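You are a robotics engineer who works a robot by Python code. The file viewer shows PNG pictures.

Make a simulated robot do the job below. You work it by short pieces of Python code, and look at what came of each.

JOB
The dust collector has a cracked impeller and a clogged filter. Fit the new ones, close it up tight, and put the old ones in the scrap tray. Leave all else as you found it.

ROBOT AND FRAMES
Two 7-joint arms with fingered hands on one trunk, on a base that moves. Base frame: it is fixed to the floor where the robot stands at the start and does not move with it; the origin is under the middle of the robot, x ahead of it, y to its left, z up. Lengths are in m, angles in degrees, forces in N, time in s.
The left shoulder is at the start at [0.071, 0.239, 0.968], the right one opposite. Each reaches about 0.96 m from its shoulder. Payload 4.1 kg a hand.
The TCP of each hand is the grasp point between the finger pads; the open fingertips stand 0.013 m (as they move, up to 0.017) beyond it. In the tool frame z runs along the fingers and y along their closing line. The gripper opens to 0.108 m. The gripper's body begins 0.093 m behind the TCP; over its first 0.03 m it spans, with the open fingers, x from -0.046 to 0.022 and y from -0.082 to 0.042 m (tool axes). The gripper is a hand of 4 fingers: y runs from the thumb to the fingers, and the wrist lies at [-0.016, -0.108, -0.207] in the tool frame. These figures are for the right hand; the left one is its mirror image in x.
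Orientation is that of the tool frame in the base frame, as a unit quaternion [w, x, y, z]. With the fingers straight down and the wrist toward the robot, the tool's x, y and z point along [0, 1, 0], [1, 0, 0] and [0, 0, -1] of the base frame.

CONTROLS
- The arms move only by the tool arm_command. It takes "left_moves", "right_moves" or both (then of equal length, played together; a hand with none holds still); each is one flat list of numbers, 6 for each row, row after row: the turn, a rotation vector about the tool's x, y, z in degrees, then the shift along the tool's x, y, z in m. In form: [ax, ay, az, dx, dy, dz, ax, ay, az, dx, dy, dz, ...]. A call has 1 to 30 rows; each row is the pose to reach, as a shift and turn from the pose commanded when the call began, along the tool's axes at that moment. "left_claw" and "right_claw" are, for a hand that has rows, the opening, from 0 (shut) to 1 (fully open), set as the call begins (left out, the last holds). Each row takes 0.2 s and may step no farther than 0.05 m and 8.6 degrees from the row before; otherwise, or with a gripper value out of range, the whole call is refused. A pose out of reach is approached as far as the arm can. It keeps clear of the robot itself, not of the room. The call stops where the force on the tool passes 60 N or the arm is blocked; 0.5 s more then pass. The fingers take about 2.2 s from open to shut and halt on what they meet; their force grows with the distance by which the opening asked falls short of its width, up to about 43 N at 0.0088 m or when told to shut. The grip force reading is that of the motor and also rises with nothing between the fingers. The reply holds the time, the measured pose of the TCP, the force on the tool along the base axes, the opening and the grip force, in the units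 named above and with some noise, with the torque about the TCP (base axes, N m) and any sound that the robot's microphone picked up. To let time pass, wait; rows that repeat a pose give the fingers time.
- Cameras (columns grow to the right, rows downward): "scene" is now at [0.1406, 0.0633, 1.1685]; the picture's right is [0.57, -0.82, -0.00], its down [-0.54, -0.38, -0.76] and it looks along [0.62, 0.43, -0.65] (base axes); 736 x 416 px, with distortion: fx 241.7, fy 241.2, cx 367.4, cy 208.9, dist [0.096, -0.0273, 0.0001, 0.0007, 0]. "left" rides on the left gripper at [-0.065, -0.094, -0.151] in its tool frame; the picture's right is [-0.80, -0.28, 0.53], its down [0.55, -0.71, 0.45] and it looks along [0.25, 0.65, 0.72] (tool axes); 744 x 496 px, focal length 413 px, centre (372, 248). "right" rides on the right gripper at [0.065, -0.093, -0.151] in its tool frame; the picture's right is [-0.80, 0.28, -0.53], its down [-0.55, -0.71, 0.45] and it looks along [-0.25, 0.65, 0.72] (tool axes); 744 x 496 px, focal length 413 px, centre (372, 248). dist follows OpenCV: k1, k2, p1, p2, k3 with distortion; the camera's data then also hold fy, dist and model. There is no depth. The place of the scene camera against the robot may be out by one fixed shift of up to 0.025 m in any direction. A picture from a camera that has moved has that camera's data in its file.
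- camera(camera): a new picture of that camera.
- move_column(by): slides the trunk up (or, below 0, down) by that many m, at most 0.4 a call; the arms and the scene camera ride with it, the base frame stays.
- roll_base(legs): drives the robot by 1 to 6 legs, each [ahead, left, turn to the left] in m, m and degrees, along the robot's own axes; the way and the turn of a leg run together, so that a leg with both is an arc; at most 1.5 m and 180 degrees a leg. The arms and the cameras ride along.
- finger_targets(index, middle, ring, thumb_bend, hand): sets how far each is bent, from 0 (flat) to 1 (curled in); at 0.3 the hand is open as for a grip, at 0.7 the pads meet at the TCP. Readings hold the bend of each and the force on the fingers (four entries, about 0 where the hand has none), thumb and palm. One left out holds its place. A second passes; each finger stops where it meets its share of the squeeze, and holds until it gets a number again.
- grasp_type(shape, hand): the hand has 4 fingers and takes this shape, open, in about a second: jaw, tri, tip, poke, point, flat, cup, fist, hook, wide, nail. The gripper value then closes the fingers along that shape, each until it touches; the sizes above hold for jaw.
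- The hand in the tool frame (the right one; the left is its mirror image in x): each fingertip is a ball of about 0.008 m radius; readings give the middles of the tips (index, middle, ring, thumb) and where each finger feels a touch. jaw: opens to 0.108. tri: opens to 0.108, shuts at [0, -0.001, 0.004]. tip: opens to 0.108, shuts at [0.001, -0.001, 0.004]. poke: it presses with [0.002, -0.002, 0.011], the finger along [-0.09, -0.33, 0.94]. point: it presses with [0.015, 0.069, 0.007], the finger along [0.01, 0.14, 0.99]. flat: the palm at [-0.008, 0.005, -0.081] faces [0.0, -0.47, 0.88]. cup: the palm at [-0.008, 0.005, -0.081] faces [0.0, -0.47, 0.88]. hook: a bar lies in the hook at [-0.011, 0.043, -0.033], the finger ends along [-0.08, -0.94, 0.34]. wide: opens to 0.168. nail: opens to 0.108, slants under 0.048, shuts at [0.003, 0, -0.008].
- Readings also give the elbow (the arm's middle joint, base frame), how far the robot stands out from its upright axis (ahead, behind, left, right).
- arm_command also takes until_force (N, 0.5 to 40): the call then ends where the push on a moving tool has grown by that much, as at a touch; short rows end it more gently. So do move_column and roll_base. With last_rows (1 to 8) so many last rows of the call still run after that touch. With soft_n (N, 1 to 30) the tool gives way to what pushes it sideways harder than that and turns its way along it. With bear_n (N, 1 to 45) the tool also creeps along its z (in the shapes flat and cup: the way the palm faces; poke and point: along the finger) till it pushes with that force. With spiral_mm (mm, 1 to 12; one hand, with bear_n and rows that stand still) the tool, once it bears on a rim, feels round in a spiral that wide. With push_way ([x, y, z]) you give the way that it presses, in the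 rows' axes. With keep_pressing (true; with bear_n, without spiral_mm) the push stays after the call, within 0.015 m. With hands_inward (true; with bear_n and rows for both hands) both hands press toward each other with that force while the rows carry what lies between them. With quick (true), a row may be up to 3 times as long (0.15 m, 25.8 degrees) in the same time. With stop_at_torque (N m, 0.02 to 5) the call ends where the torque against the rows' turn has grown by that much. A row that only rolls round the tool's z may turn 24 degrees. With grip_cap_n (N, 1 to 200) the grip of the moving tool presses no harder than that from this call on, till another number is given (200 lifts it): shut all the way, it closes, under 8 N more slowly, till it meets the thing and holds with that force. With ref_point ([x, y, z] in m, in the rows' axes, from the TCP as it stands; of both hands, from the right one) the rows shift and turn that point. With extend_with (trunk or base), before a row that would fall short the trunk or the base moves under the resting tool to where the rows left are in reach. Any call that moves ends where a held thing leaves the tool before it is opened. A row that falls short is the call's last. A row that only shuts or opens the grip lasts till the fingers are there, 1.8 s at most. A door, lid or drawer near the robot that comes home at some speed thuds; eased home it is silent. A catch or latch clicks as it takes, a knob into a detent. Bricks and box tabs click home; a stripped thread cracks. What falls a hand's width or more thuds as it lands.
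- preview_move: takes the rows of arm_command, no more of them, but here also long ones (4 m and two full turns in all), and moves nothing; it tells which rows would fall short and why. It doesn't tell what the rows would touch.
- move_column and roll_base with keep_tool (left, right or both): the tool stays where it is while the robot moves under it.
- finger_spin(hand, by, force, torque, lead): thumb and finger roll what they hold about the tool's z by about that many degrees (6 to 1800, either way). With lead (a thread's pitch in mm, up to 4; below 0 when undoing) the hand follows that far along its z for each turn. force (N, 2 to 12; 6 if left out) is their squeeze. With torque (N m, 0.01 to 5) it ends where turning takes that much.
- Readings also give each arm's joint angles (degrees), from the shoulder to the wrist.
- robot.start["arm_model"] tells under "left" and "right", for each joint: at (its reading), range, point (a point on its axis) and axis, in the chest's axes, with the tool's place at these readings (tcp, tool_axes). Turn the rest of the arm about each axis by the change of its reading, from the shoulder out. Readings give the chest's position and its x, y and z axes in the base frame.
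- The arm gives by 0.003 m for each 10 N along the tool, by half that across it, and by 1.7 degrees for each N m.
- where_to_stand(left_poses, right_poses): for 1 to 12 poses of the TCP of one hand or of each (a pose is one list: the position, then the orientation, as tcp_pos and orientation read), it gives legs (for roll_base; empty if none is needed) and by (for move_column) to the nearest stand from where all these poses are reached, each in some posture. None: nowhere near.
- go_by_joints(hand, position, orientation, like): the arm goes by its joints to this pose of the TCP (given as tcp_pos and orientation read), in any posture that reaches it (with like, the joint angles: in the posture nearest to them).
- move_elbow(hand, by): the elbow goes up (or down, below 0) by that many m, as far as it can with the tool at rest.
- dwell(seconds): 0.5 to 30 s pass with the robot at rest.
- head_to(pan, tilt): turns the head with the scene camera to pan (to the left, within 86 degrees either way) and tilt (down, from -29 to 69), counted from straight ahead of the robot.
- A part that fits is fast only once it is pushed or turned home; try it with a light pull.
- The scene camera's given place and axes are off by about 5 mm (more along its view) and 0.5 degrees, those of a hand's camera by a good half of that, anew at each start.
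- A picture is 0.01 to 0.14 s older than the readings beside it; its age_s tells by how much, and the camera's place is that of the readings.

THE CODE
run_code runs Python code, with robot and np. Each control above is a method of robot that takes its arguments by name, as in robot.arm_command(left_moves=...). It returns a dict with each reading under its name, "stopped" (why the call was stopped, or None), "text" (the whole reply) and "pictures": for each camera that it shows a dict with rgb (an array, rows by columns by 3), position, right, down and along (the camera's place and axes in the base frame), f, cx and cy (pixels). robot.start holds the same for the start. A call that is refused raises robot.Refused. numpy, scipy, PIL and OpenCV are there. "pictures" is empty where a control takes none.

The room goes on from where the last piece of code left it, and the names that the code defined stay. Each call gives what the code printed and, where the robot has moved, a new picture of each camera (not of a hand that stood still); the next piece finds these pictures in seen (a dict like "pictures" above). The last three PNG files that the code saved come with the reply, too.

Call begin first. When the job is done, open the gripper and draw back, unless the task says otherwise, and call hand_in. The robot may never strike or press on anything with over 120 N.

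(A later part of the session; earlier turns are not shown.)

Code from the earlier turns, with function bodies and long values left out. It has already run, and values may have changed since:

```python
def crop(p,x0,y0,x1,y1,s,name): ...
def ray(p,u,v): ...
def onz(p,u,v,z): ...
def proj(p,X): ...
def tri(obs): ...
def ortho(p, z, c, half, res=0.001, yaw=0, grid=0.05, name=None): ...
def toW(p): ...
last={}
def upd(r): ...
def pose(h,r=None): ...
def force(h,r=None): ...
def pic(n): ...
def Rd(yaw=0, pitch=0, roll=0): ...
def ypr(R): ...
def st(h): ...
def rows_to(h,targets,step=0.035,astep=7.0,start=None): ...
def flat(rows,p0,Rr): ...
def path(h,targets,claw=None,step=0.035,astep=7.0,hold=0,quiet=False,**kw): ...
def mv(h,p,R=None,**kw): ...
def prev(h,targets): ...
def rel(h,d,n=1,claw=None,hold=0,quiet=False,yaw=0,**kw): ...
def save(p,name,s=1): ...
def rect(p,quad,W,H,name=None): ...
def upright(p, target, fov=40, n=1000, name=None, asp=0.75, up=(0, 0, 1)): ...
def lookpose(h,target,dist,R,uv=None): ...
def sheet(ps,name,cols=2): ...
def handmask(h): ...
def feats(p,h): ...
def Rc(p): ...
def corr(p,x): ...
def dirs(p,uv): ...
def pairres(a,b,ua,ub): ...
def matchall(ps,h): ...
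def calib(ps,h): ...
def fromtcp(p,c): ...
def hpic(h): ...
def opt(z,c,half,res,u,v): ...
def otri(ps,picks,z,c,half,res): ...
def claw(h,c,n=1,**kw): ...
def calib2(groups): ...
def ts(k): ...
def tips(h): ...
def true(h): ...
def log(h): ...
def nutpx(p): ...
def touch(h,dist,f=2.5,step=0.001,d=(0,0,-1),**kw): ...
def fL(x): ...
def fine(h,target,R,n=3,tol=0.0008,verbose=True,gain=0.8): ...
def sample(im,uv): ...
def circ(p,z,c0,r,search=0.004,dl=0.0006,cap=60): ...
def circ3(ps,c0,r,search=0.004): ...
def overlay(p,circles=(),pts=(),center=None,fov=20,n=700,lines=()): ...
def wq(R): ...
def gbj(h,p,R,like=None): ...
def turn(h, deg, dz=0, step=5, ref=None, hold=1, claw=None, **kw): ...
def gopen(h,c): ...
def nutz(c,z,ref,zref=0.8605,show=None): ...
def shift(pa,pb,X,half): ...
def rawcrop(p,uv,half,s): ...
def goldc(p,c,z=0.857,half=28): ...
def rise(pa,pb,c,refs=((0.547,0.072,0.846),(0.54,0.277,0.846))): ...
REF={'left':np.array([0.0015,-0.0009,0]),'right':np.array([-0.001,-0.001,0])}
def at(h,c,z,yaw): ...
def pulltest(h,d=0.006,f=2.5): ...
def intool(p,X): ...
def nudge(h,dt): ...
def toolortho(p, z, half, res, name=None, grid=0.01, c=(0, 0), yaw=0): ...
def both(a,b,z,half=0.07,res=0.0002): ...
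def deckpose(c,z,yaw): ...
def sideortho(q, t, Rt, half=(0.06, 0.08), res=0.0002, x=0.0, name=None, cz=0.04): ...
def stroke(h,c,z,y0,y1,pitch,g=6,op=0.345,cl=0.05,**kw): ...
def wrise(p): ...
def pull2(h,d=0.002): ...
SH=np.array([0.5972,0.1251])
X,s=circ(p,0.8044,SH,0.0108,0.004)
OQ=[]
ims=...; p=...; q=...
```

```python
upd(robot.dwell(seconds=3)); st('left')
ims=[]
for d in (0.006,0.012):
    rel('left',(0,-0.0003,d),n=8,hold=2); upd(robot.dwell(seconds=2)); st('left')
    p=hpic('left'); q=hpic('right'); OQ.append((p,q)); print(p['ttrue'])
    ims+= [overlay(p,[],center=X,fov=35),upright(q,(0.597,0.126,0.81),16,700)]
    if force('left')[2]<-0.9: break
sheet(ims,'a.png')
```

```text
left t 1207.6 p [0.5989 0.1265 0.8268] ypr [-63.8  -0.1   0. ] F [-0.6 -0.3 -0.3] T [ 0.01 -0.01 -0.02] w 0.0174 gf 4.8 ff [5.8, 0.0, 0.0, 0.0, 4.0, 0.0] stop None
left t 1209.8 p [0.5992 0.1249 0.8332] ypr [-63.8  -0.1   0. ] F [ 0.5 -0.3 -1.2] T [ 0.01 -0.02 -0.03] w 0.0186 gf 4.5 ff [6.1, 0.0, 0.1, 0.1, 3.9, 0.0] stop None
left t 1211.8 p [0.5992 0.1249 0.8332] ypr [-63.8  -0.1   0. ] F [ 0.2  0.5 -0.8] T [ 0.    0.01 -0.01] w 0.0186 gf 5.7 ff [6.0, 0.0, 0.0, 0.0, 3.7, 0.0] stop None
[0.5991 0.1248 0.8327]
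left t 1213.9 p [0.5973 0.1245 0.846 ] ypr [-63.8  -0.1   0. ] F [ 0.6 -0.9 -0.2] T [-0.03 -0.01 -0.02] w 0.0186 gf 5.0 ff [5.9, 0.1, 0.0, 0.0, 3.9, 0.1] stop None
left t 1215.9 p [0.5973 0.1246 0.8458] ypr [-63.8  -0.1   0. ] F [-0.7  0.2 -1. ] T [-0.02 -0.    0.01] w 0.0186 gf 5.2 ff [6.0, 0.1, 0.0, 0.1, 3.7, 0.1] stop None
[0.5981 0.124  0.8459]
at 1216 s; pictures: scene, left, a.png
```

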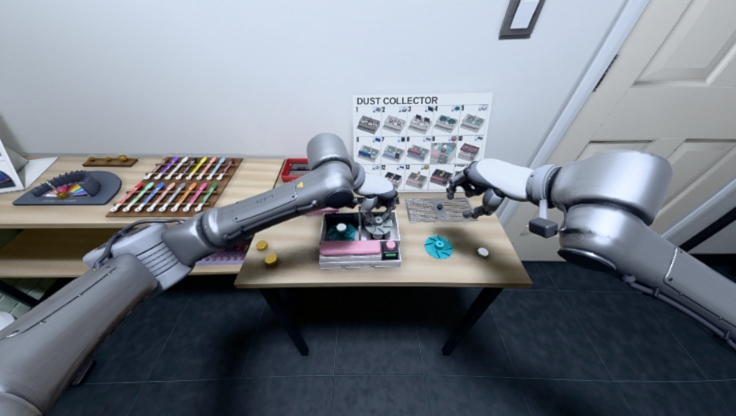

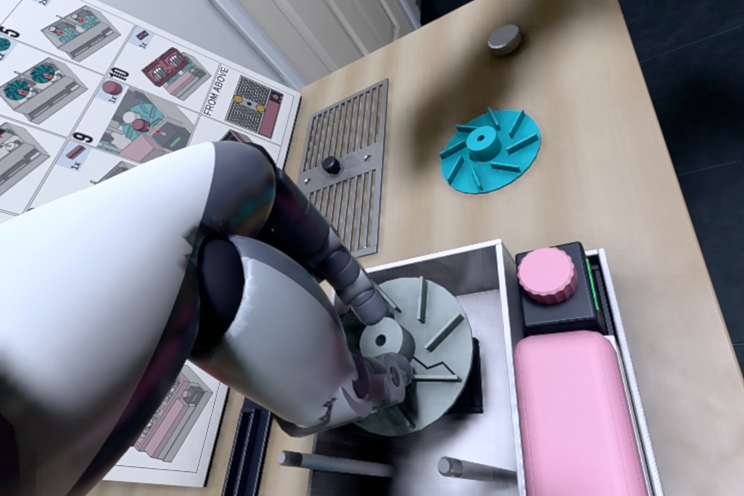

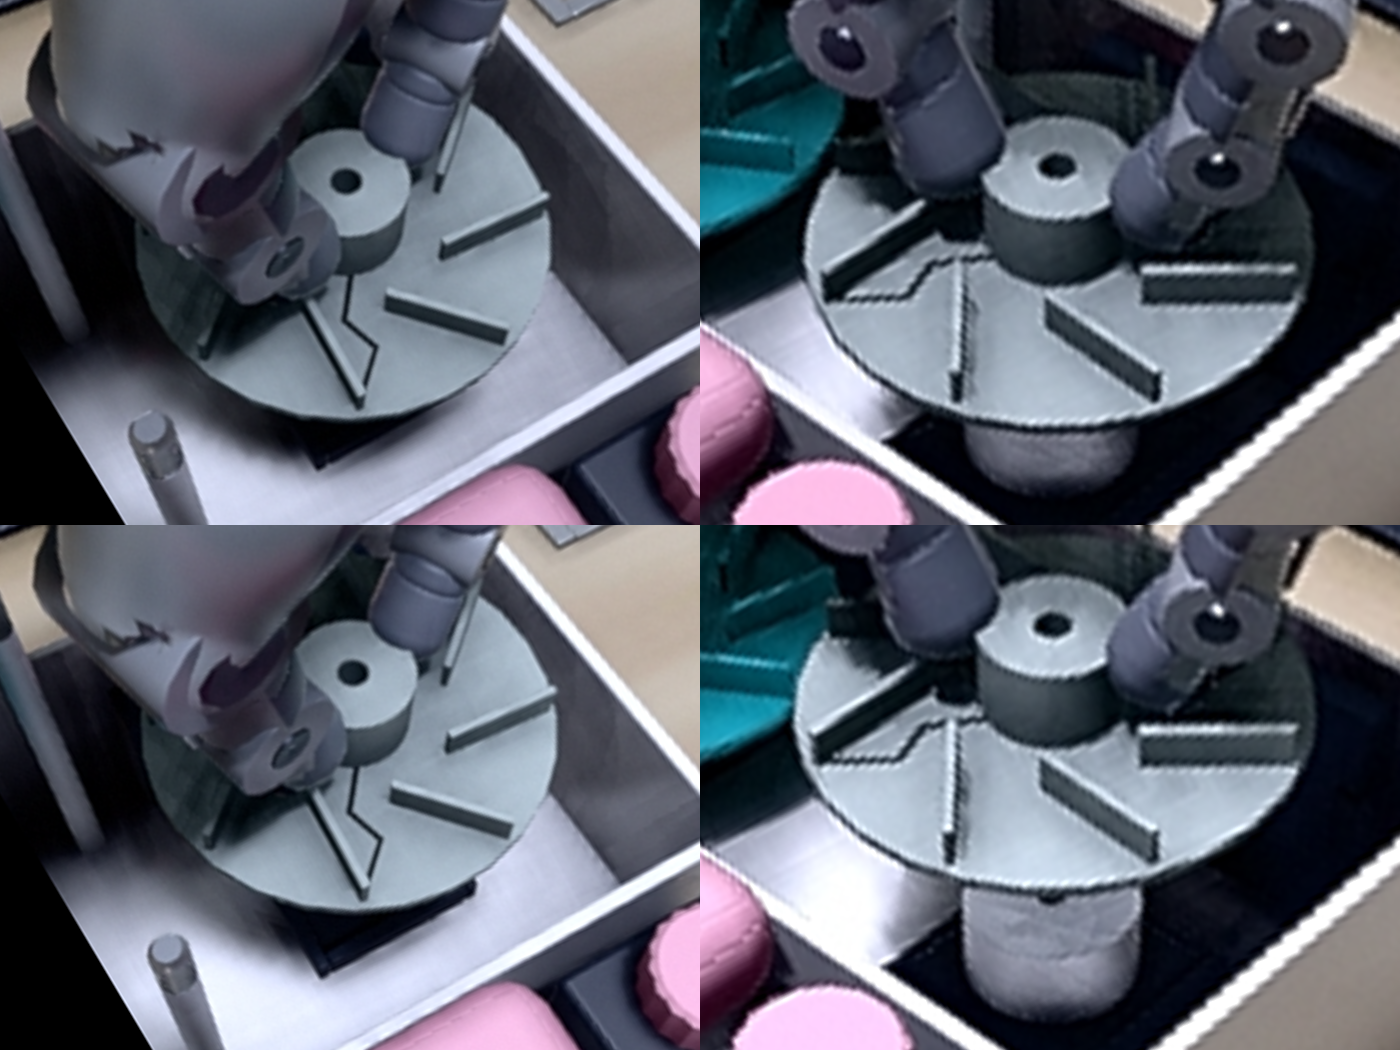

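```python
rel('left',(0,0,0.05),n=10)
path('left',[((0.62,0.31,0.90),Rd(-55)),((0.80,0.32,0.87),Rd(-10)),((0.905,0.301,0.85),Rd(-5)),((0.905,0.301,0.815),Rd(-5))],step=0.012,astep=3,hold=2)
p=hpic('left'); print(p['ttrue'],last.get('left_touch'),last['left_joint angles'])
sheet([ortho(p,0.786,(0.905,0.355),(0.09,0.14),0.0004,grid=0.02),ortho(p,p['ttrue'][2]-0.017,(0.905,0.355),(0.09,0.14),0.0004,grid=0.02)],'a.png')
```

```text
left t 1218.3 p [0.5981 0.1245 0.895 ] ypr [-63.8  -0.1   0.2] F [ 0.   0.3 -0.8] T [ 0.    0.   -0.01] w 0.0186 gf 5.0 ff [5.9, 0.1, 0.0, 0.0, 3.8, 0.1] stop None
left t 1228.4 p [0.9092 0.3014 0.8148] ypr [-4.9 -0.1 -0.5] F [-0.3  0.1 -0.8] T [-0.04 -0.01  0.02] w 0.0187 gf 5.0 ff [4.9, 0.0, 0.0, 0.0, 3.2, 0.0] stop None
[0.9076 0.3012 0.812 ] [[0.0001, 0.0108, 0.0063], None, None, [0.0028, -0.0107, 0.0046]] [72.1, 15.0, -48.4, 29.6, 46.6, -51.0, 24.2]
at 1228 s; pictures: scene, left, a.png
```

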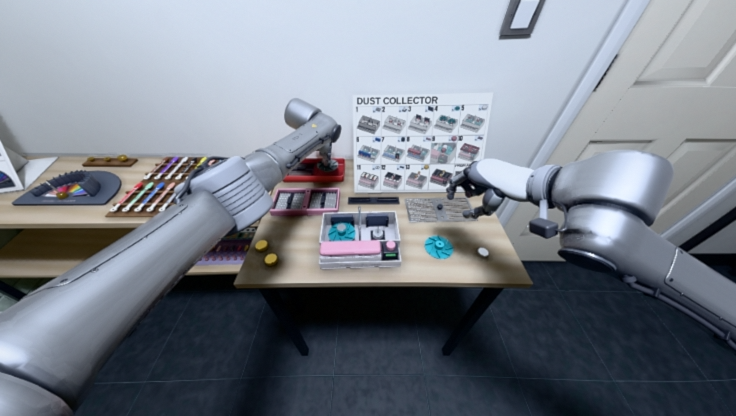

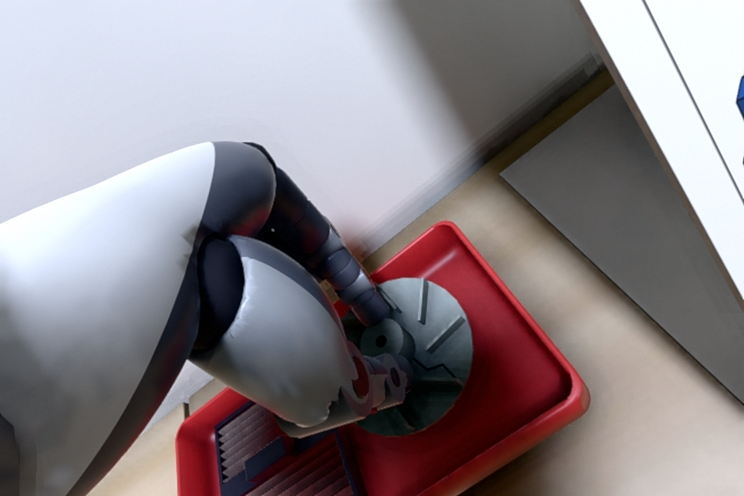

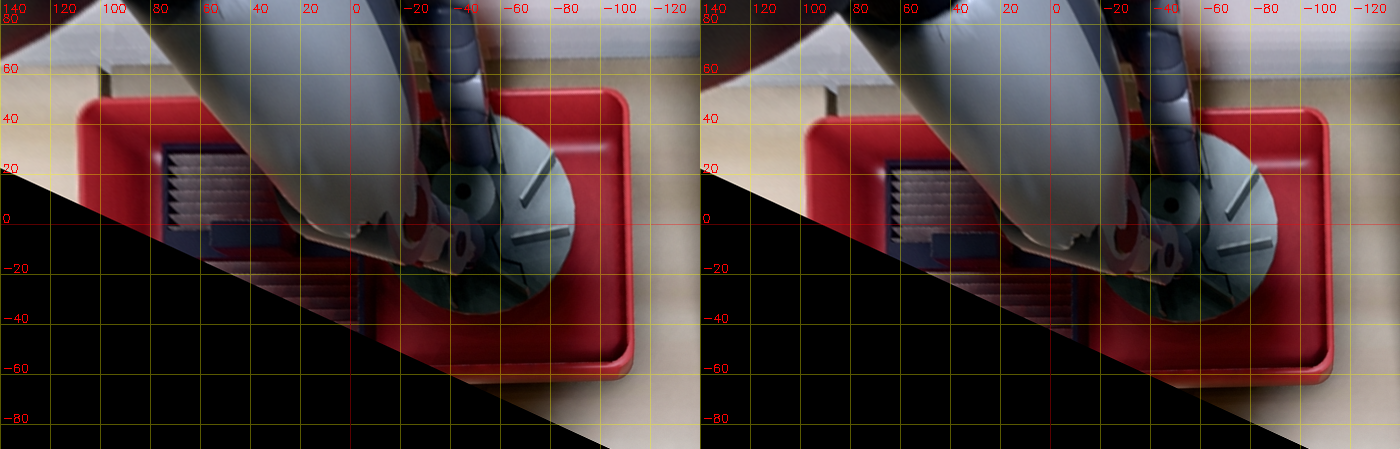

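```python
rel('left',(-0.003,0,-0.012),n=4,hold=1)
touch('left',0.026,2.0)
p=hpic('left'); print(p['ttrue'])
if p['ttrue'][2]<0.788:
    gopen('left',0.27)
    rel('left',(0,0,0.05),n=8)
    mv('left',(0.82,0.42,0.92),Rd(-10))
    p=hpic('left')
    ortho(p,0.768,(0.905,0.355),(0.09,0.14),0.0004,grid=0.02,name='a.png')
    R=Rd(-65,20); t=lookpose('left',(0.597,0.14,0.82),0.38,R,uv=(520,280)); OBSL=(t,R); print(t)
    mv('left',t,R)
    VM=[]
    for tg,y,pt,d in [((0.597,0.126,0.80),55,-15,0.25),((0.597,0.126,0.80),85,10,0.25)]:
        R=Rd(y,pt); t=lookpose('right',tg,d,R,uv=(200,300)); t[2]=max(t[2],0.88)
        if not VM: mv('right',(0.6,0.0,0.94),R)
        mv('right',t,R,hold=3); VM.append(hpic('right'))
    sheet([upright(x,np.r_[SH,0.79],35,700) for x in VM],'b.png')
```

```text
left t 1229.9 p [0.9066 0.3011 0.8012] ypr [-4.9 -0.1 -0.5] F [ 0.1 -0.9 -1.2] T [-0.01 -0.02  0.02] w 0.0192 gf 4.7 ff [5.3, 0.0, 0.0, 0.0, 3.6, 0.0] stop None
left t 1234.7 p [0.9083 0.3007 0.7822] ypr [-4.9 -0.1 -0.5] F [ 0.2 -0.4  1.1] T [-0.01 -0.01  0.02] w 0.0198 gf 5.1 ff [7.0, 0.0, 0.0, 0.0, 3.7, 0.0] stop stopped in row 22 (left hand): the force on the tool changed by as much as was asked; the commanded pose now lies on the row's line, as far along as the tool got
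[0.9061 0.3006 0.7835]
left t 1238.5 p [0.9047 0.3001 0.8327] ypr [-4.9 -0.1 -0.5] F [-0.6  0.6  0.4] T [ 0.02 -0.01  0.02] w 0.029 gf 0.2 ff [0.0, 0.0, 0.0, 0.1, 0.0, 0.1] stop None
left t 1240.0 p [0.8176 0.4202 0.9209] ypr [-9.8  0.3  0.1] F [-0.5  1.  -0.4] T [ 0.03 -0.   -0.03] w 0.029 gf 0.0 ff [0.1, 0.1, 0.0, 0.0, 0.0, 0.0] stop None
[0.5958 0.2953 0.9672]
left t 1242.2 p [0.5956 0.2962 0.967 ] ypr [-64.8  20.    0.1] F [-0.4  1.1  0.5] T [ 0.01 -0.02 -0.01] w 0.029 gf 0.1 ff [0.1, 0.0, 0.0, 0.0, 0.1, 0.1] stop None
right t 1243.8 p [0.5984 0.0012 0.9394] ypr [ 55.  -15.2  -0.2] F [0.8 0.1 0.4] T [ 0.01 -0.    0.02] w 0.0349 gf 0.1 ff [0.0, 0.0, 0.0, 0.0, 0.0, 0.1] stop None
right t 1246.1 p [0.6612 0.0962 0.8799] ypr [ 55.1 -14.9   0.1] F [ 0.7 -1.2  0. ] T [-0.02 -0.01 -0.01] w 0.0349 gf 0.0 ff [0.1, 0.0, 0.0, 0.0, 0.1, 0.1] stop None
right t 1248.0 p [0.6611 0.0974 0.88  ] ypr [85.1 10.   0.1] F [0.1 0.1 0. ] T [0.   0.   0.01] w 0.0349 gf 0.0 ff [0.0, 0.0, 0.0, 0.0, 0.0, 0.0] stop None
at 1248 s; pictures: scene, right, left, a.png, b.png
```

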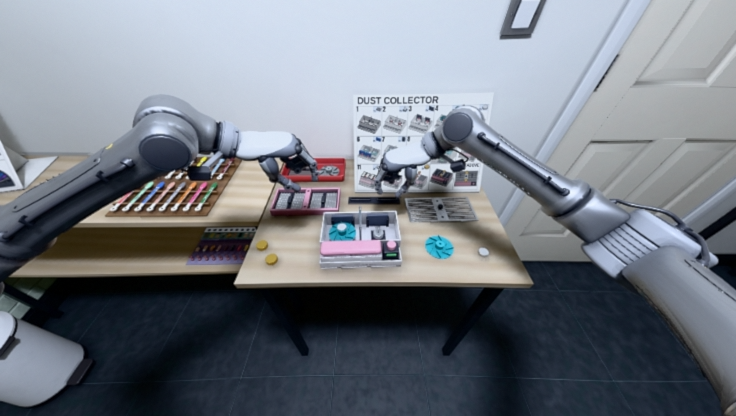

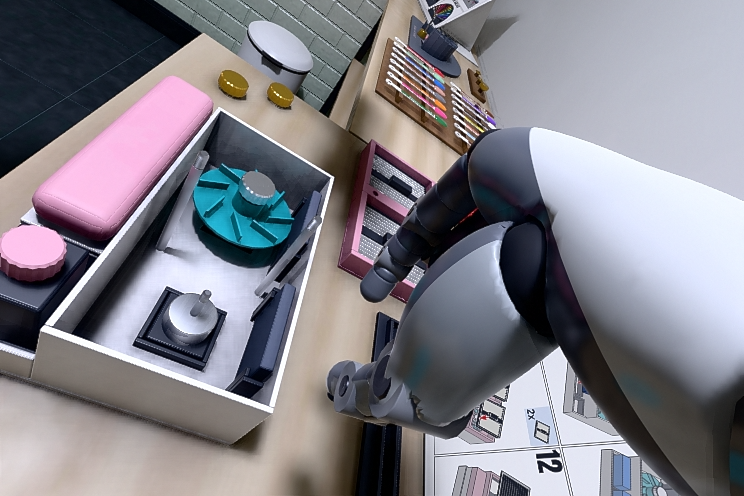

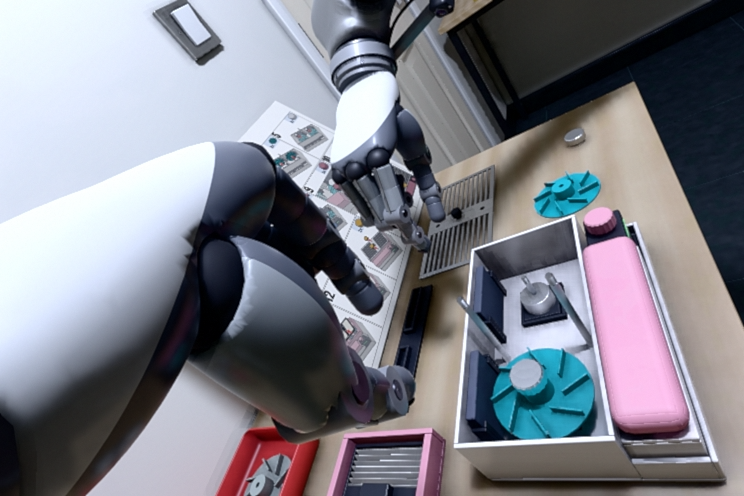

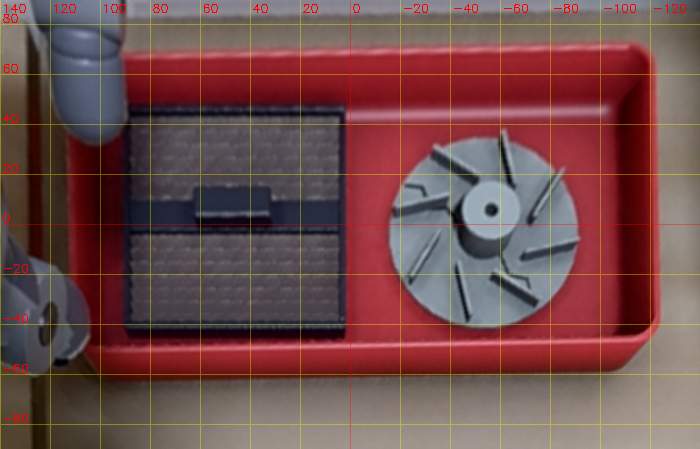

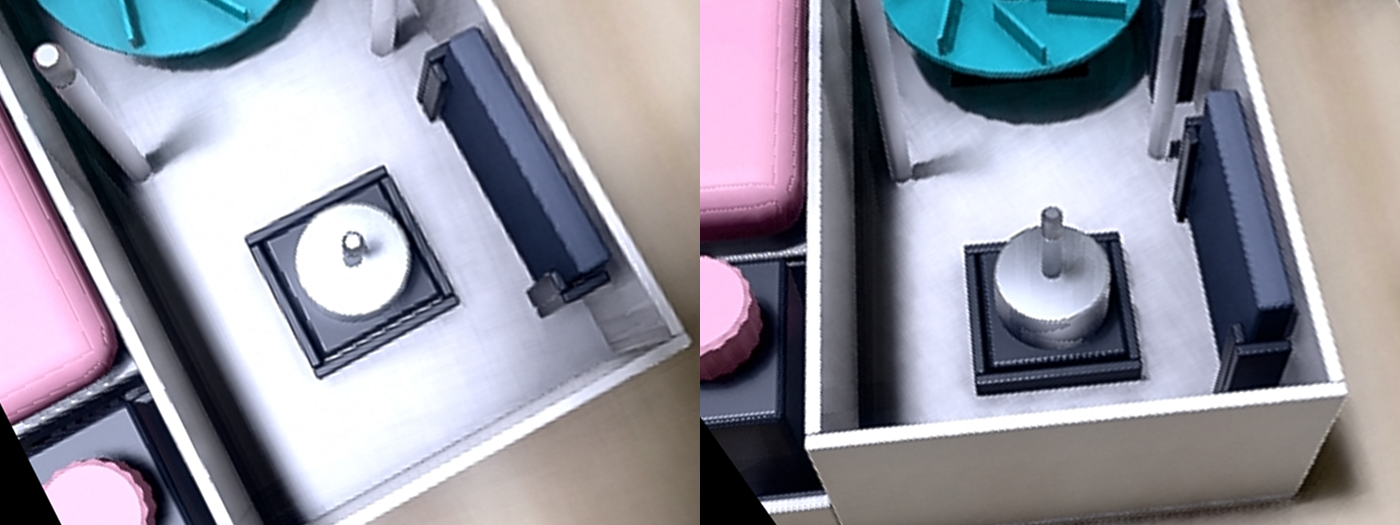

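```python
def uptri(ps,c,fov,n,picks): return tri([(upright(p,c,fov,n),*k) for p,k in zip(ps,picks)])
print(uptri(VM,np.r_[SH,0.79],35,700,[(353,241),(350,212)]))
gopen('right',0.45)
mv('right',*at('right',SH,0.88,85))
fine('right',*at('right',SH,0.834,85),n=2)
upd(robot.dwell(seconds=1))
RR=hpic('right'); RL=hpic('left'); print(RR['ttrue'])
sheet([upright(RR,np.r_[SH,0.80],30,700),upright(RL,np.r_[SH,0.80],16,700)],'a.png')
NHc=np.array([0.5700,-0.0414])
path('right',[(np.r_[SH,0.90],Rd(85)),(np.r_[NHc,0.90],Rd(82)),(np.r_[NHc,0.82],Rd(82))],claw=0.27)
gopen('right',0.27); print(last['right_fingertips'],last['right_grip_width'])
p=fine('right',*at('right',NHc,0.795,82),n=2)
X,s=circ(p,0.776,NHc,0.011,0.004); print(X,intool(p,X)*1000)
save(overlay(p,[(X,0.011)],center=X,fov=35,n=900),'b.png')
```

```text
(array([0.598 , 0.1265, 0.809 ]), [0.0007, 0.0007])
right t 1249.8 p [0.5967 0.1248 0.8806] ypr [84.7  0.1 -0.1] F [0.7 0.  0. ] T [-0.03 -0.03  0.01] w 0.0482 gf 0.0 ff [0.0, 0.0, 0.1, 0.0, 0.0, 0.1] stop None
right true [0.5968 0.1252 0.8344] err mm [-0.4 -0.  -0.4] ypr [85.3  0.   0.1] F [ 0.   0.3 -0.3] it 2
[0.5969 0.1253 0.8345]
right t 1255.6 p [ 0.5675 -0.0407  0.821 ] ypr [81.8 -0.  -0.1] F [0.2 0.5 0.1] T [0.01 0.01 0.  ] w 0.0269 gf 0.0 ff [0.0, 0.1, 0.0, 0.1, 0.0, 0.0] stop None
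[[0.0006, 0.022, 0.0036], [-0.0089, -0.0037, -0.0506], [-0.0269, -0.0081, -0.0604], [-0.001, -0.0222, 0.0032]] 0.0269
right true [ 0.5685 -0.0416  0.7957] err mm [ 0.7  0.3 -0.7] ypr [81.8 -0.1  0. ] F [-0.5  0.3  0.6] it 2
[ 0.5737 -0.0458  0.776 ] [-5.7516 -3.4064 19.724 ]
at 1257 s; pictures: scene, right, a.png, b.png
```

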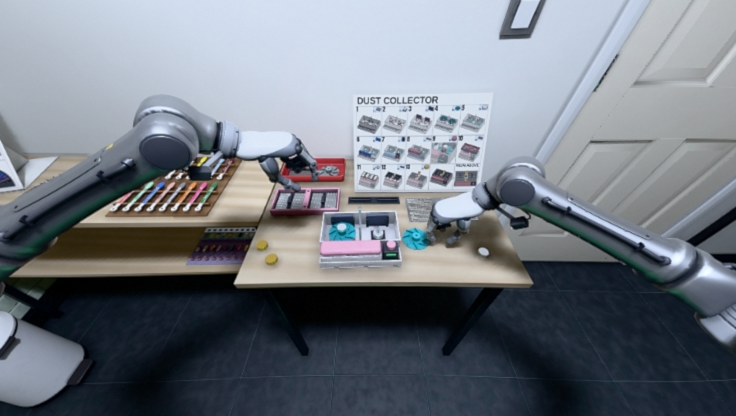

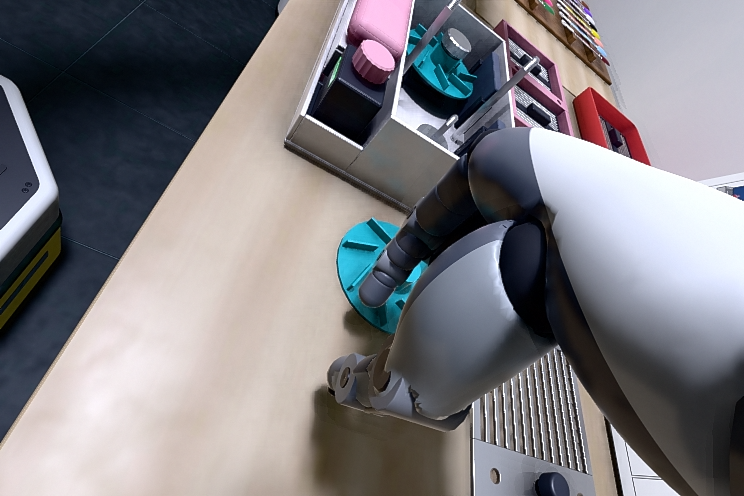

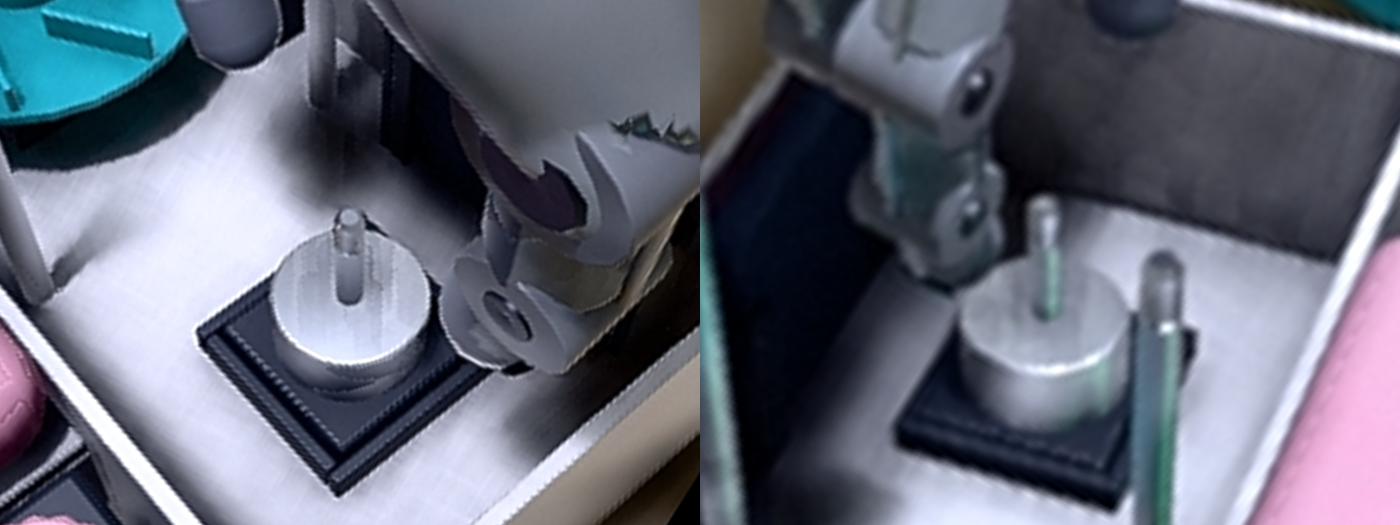

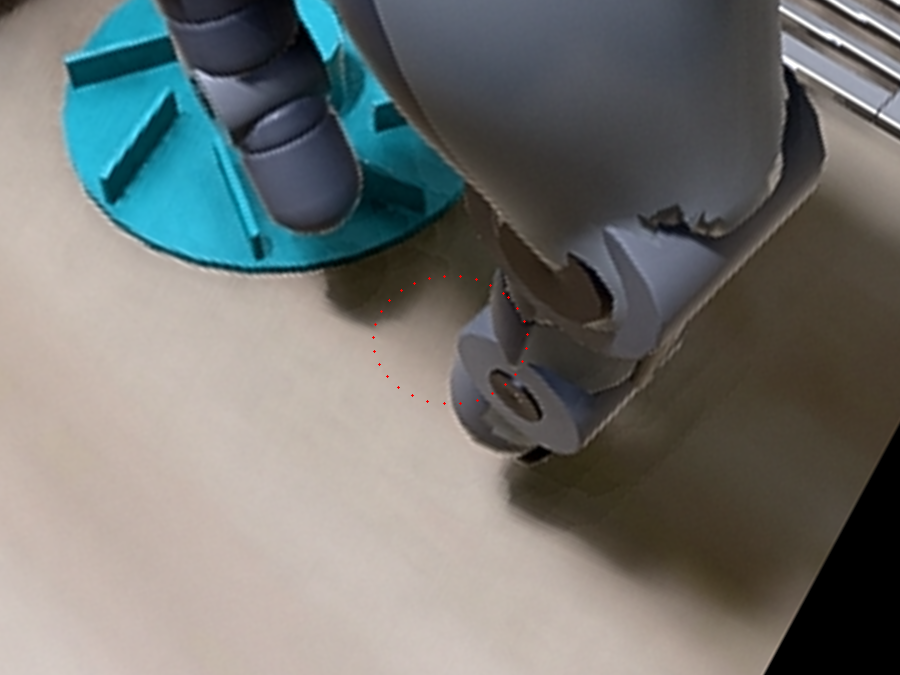

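```python
print({k:v for k,v in last.items() if 'sound' in k or k=='stopped'})
rel('right',(0,0,0.06),n=6,hold=2)
p=hpic('right'); q=hpic('left')
o_=(0.763,(0.58,-0.02),(0.1,0.12),0.0004)
sheet([ortho(x,*o_,grid=0.02) for x in (RL,q,p,OQ[-1][0])],'a.png')
print(last['right_joint angles'],last['chest position'])
```

```text
{'stopped': None}
right t 1258.9 p [ 0.5709 -0.0413  0.855 ] ypr [81.9 -0.  -0.1] F [-0.2  1.5 -0.2] T [ 0.03 -0.03  0.04] w 0.0269 gf 0.0 ff [0.0, 0.0, 0.0, 0.1, 0.0, 0.0] stop None
[41.5, 56.4, -36.1, 115.9, 88.8, -71.5, -26.5] [-0.0565, 0.1384, 1.137]
at 1259 s; pictures: scene, right, a.png
```

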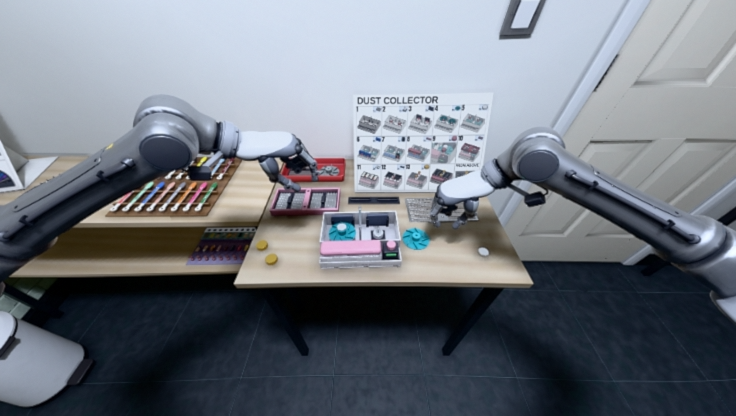

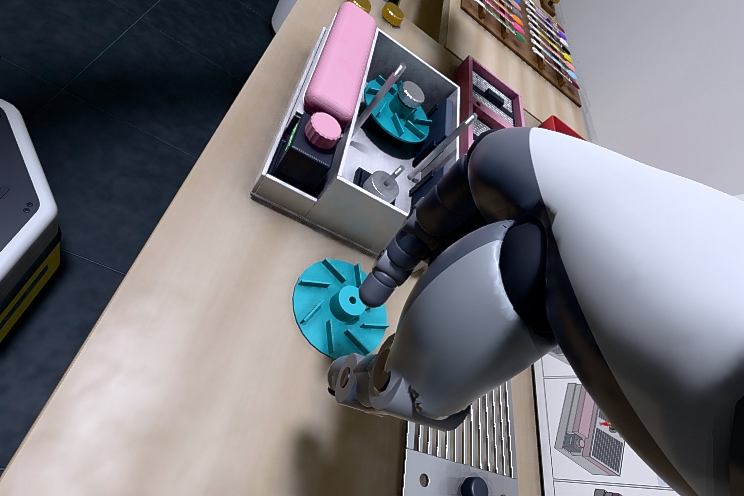

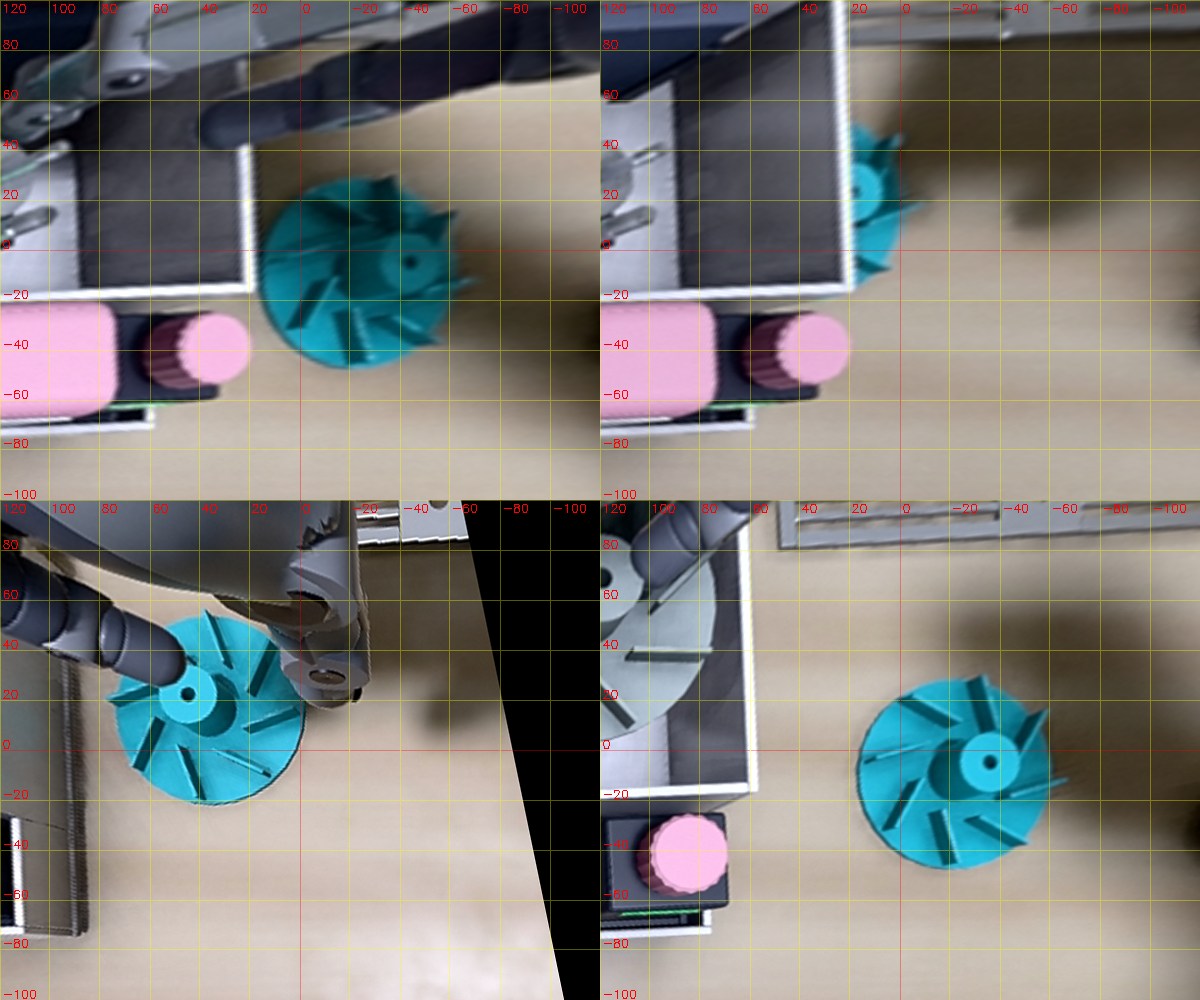

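```python
p0=p
NHc=np.array([0.596,0.0165])
R=Rd(37,-10); t=lookpose('right',np.r_[NHc,0.77],0.25,R,uv=(220,300)); print(t)
mv('right',t,R,step=0.015,astep=4,hold=2); p1=hpic('right')
X,e=circ3([p0,p1],np.r_[NHc,0.776],0.011,0.004); print(X,e,circ(p1,0.776,X,0.011,0.003),circ(p1,0.762,X,0.038,0.003))
ortho(p1,0.768,X,0.05,0.00012,grid=0.01,name='a.png'); NHc=X[:2]
```

```text
[ 0.6309 -0.0302  0.846 ]
right t 1261.9 p [ 0.6307 -0.0303  0.8464] ypr [ 37.  -10.    0.1] F [-0.7 -0.8  0.6] T [0.02 0.01 0.02] w 0.0269 gf 0.0 ff [0.1, 0.1, 0.0, 0.1, 0.0, 0.1] stop None
[0.5983 0.0197 0.7714] [0.0002, 0.0002] (array([0.597 , 0.0189, 0.776 ]), np.float64(9.734574404890957)) (array([0.5968, 0.0189, 0.762 ]), np.float64(8.396358905594829))
at 1262 s; pictures: scene, right, a.png
```

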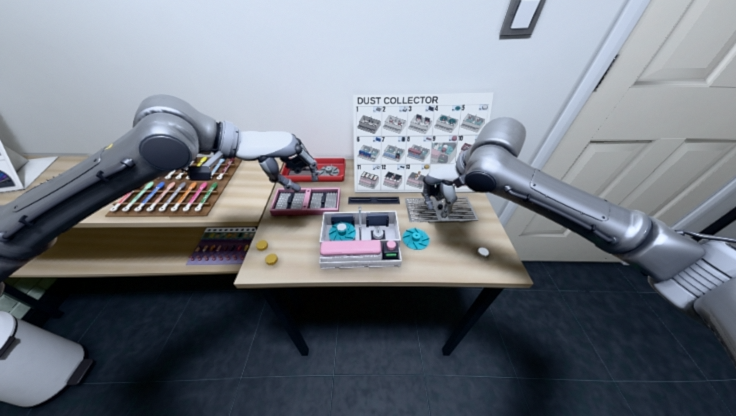

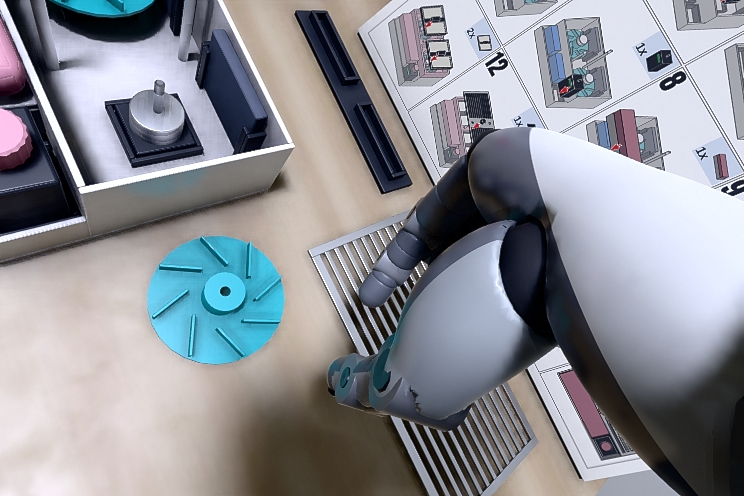

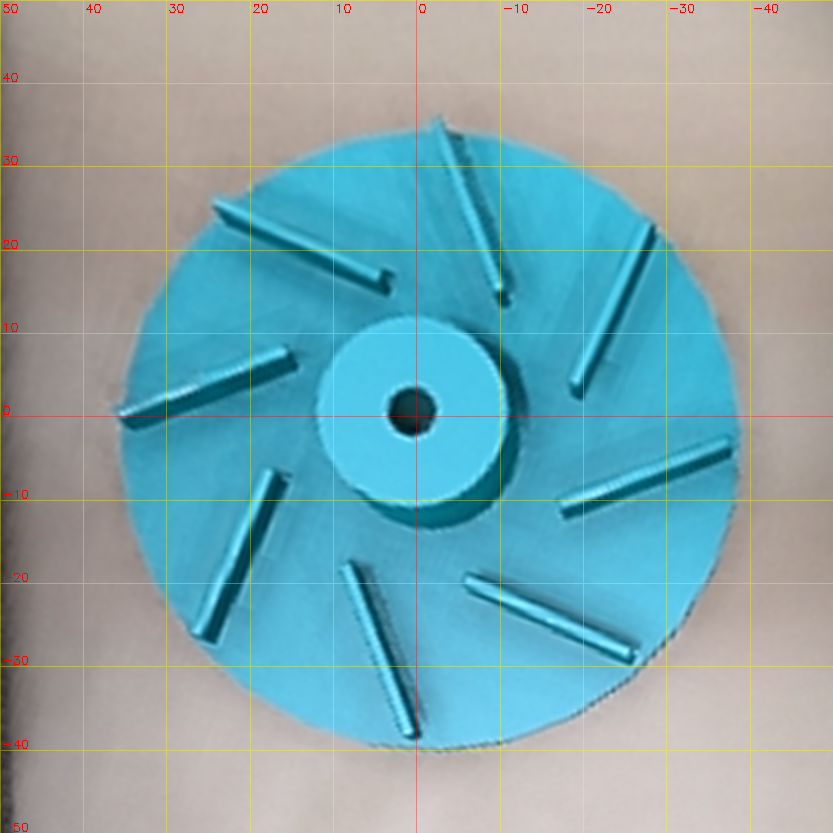

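```python
NHc=np.array([0.597,0.0189])
REF['right']=np.array([-0.0002,-0.0003,0])
mv('right',*at('right',NHc,0.84,39),step=0.012,astep=4)
mv('right',*at('right',NHc,0.80,39),step=0.008,hold=2)
for i in range(3):
    p=hpic('right'); X,s=circ(p,0.776,NHc,0.011,0.004); k=intool(p,X); print(X,round(s,1),k*1000)
    e=k[:2]-REF['right'][:2]
    if np.linalg.norm(e)<0.0008 or i==2: break
    nudge('right',(e[0]*0.8,e[1]*0.8,0.004))
touch('right',0.026,2.0)
p=hpic('right'); X,s=circ(p,0.776,NHc,0.011,0.004); k=intool(p,X); print(p['ttrue'],X,round(s,1),k*1000)
save(overlay(p,[(X,0.011)],center=X,fov=35,n=900),'b.png')
```

```text
right t 1263.6 p [0.5969 0.0217 0.8395] ypr [39.1 -0.5  0.1] F [ 1.   0.  -0.4] T [-0.01  0.    0.01] w 0.0269 gf 0.1 ff [0.1, 0.0, 0.0, 0.0, 0.1, 0.0] stop None
right t 1265.0 p [0.5954 0.0189 0.7996] ypr [39.1  0.2 -0.1] F [ 0.1 -0.  -0.1] T [-0.06  0.01  0.04] w 0.0269 gf 0.0 ff [0.1, 0.0, 0.1, 0.0, 0.0, 0.1] stop None
[0.5959 0.0176 0.776 ] 8.4 [-0.2561  1.1513 23.9188]
[0.5961 0.018  0.776 ] 8.4 [-0.1042  1.0452 21.1015]
[0.5968 0.0168 0.776 ] 7.7 [-0.2572 -0.6362 16.5014]
right t 1268.9 p [0.5986 0.0195 0.7826] ypr [39.1  0.1  0. ] F [-0.5  0.3  0.1] T [0.01 0.01 0.  ] w 0.0269 gf 0.0 ff [0.0, 0.1, 0.1, 0.0, 0.2, 0.0] stop stopped in row 12 (right hand): the force on the tool changed by as much as was asked; the commanded pose now lies on the row's line, as far along as the tool got
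[0.5971 0.0202 0.783 ] [0.5966 0.019  0.776 ] 8.2 [-0.6379 -1.0858  6.9474]
at 1269 s; pictures: scene, right, b.png
```

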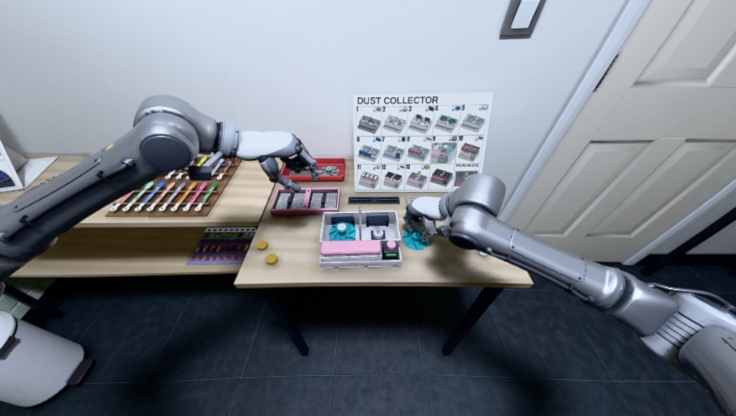

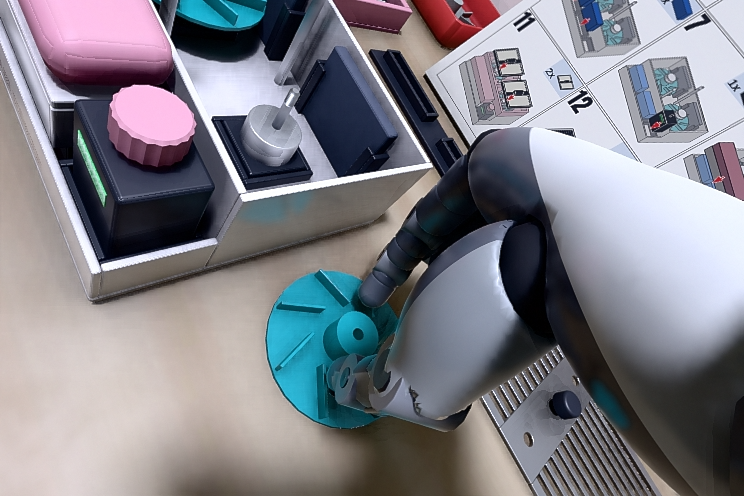

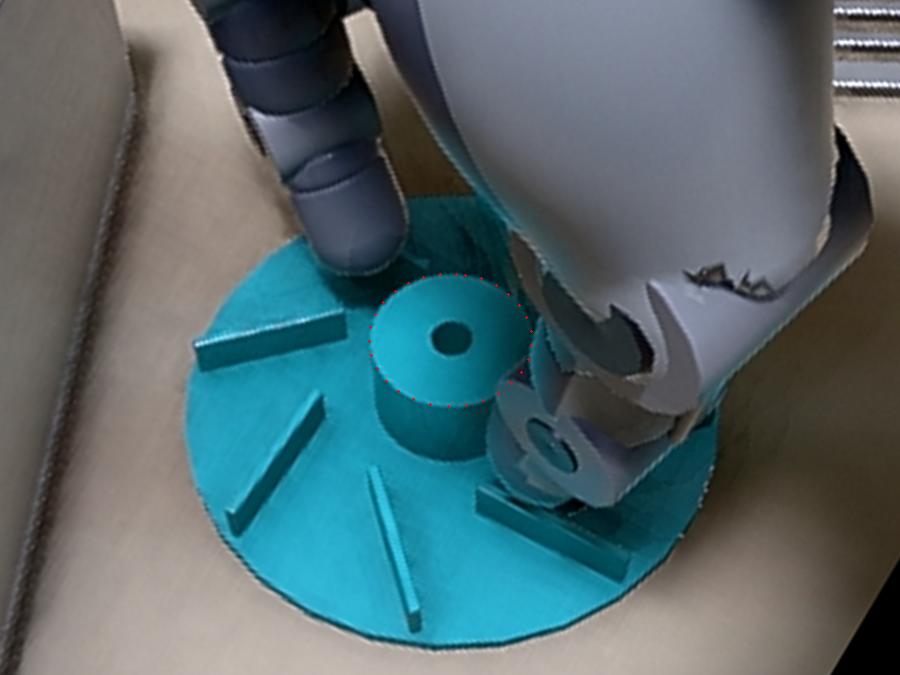

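```python
turn('right',6,dz=0.001,step=3)
r=claw('right',0.05,n=6,grip_cap_n=5,bear_n=3); st('right'); print(last.get('right_touch'),last['right_fingertips'])
r=claw('right',0.05,n=6,bear_n=3); st('right'); print(last.get('right_touch'),last['right_fingertips'])
NI0=hpic('right'); X,s=circ(NI0,0.7765,NHc,0.011,0.004); print(NI0['ttrue'],X,intool(NI0,X)*1000)
rel('right',(0,0,0.02),n=10,hold=2)
NI1=hpic('right'); print(last.get('right_touch'),last['right_fingertips'])
sheet([rawcrop(x,(345,345),90,4) for x in (NI0,NI1)],'a.png')
```

```text
right t 1272.4 p [0.5984 0.0187 0.7868] ypr [44.7  0.4 -0.3] F [ 0.2 -0.3  5. ] T [ 0.03 -0.05 -0.01] w 0.0128 gf 5.0 ff [4.8, 0.1, 0.0, 0.1, 2.5, 0.1] stop None
[[0.0021, 0.01, 0.011], None, None, [0.0013, -0.0098, 0.01]] [[0.0011, 0.0105, 0.0025], [-0.0087, -0.003, -0.062], [-0.0272, -0.005, -0.0694], [0.0014, -0.0091, 0.002]]
right t 1273.8 p [0.5981 0.0184 0.7869] ypr [44.8  0.3 -0.3] F [-0.7  0.2  2.1] T [-0.01  0.04  0.  ] w 0.0116 gf 4.7 ff [2.6, 0.0, 0.1, 0.0, 3.7, 0.0] stop None
[[0.0012, 0.0102, 0.0107], None, None, [0.0007, -0.0094, 0.0111]] [[0.0011, 0.0105, 0.0025], [-0.0087, -0.003, -0.062], [-0.0272, -0.005, -0.0694], [0.0014, -0.0091, 0.002]]
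[0.5978 0.0192 0.7863] [0.5961 0.0195 0.7765] [ 1.4769 -0.9621  9.8128]
right t 1276.7 p [0.5979 0.0186 0.8045] ypr [44.8  0.3 -0.3] F [-0.3  0.  -0.1] T [ 0.01  0.01 -0.04] w 0.0116 gf 4.8 ff [1.7, 0.1, 0.0, 0.0, 1.9, 0.0] stop None
[[0.0023, 0.011, 0.0125], None, None, [0.0001, -0.011, 0.0108]] [[0.0011, 0.0105, 0.0025], [-0.0087, -0.003, -0.062], [-0.0272, -0.005, -0.0694], [0.0014, -0.0091, 0.002]]
at 1277 s; pictures: scene, right, a.png
```

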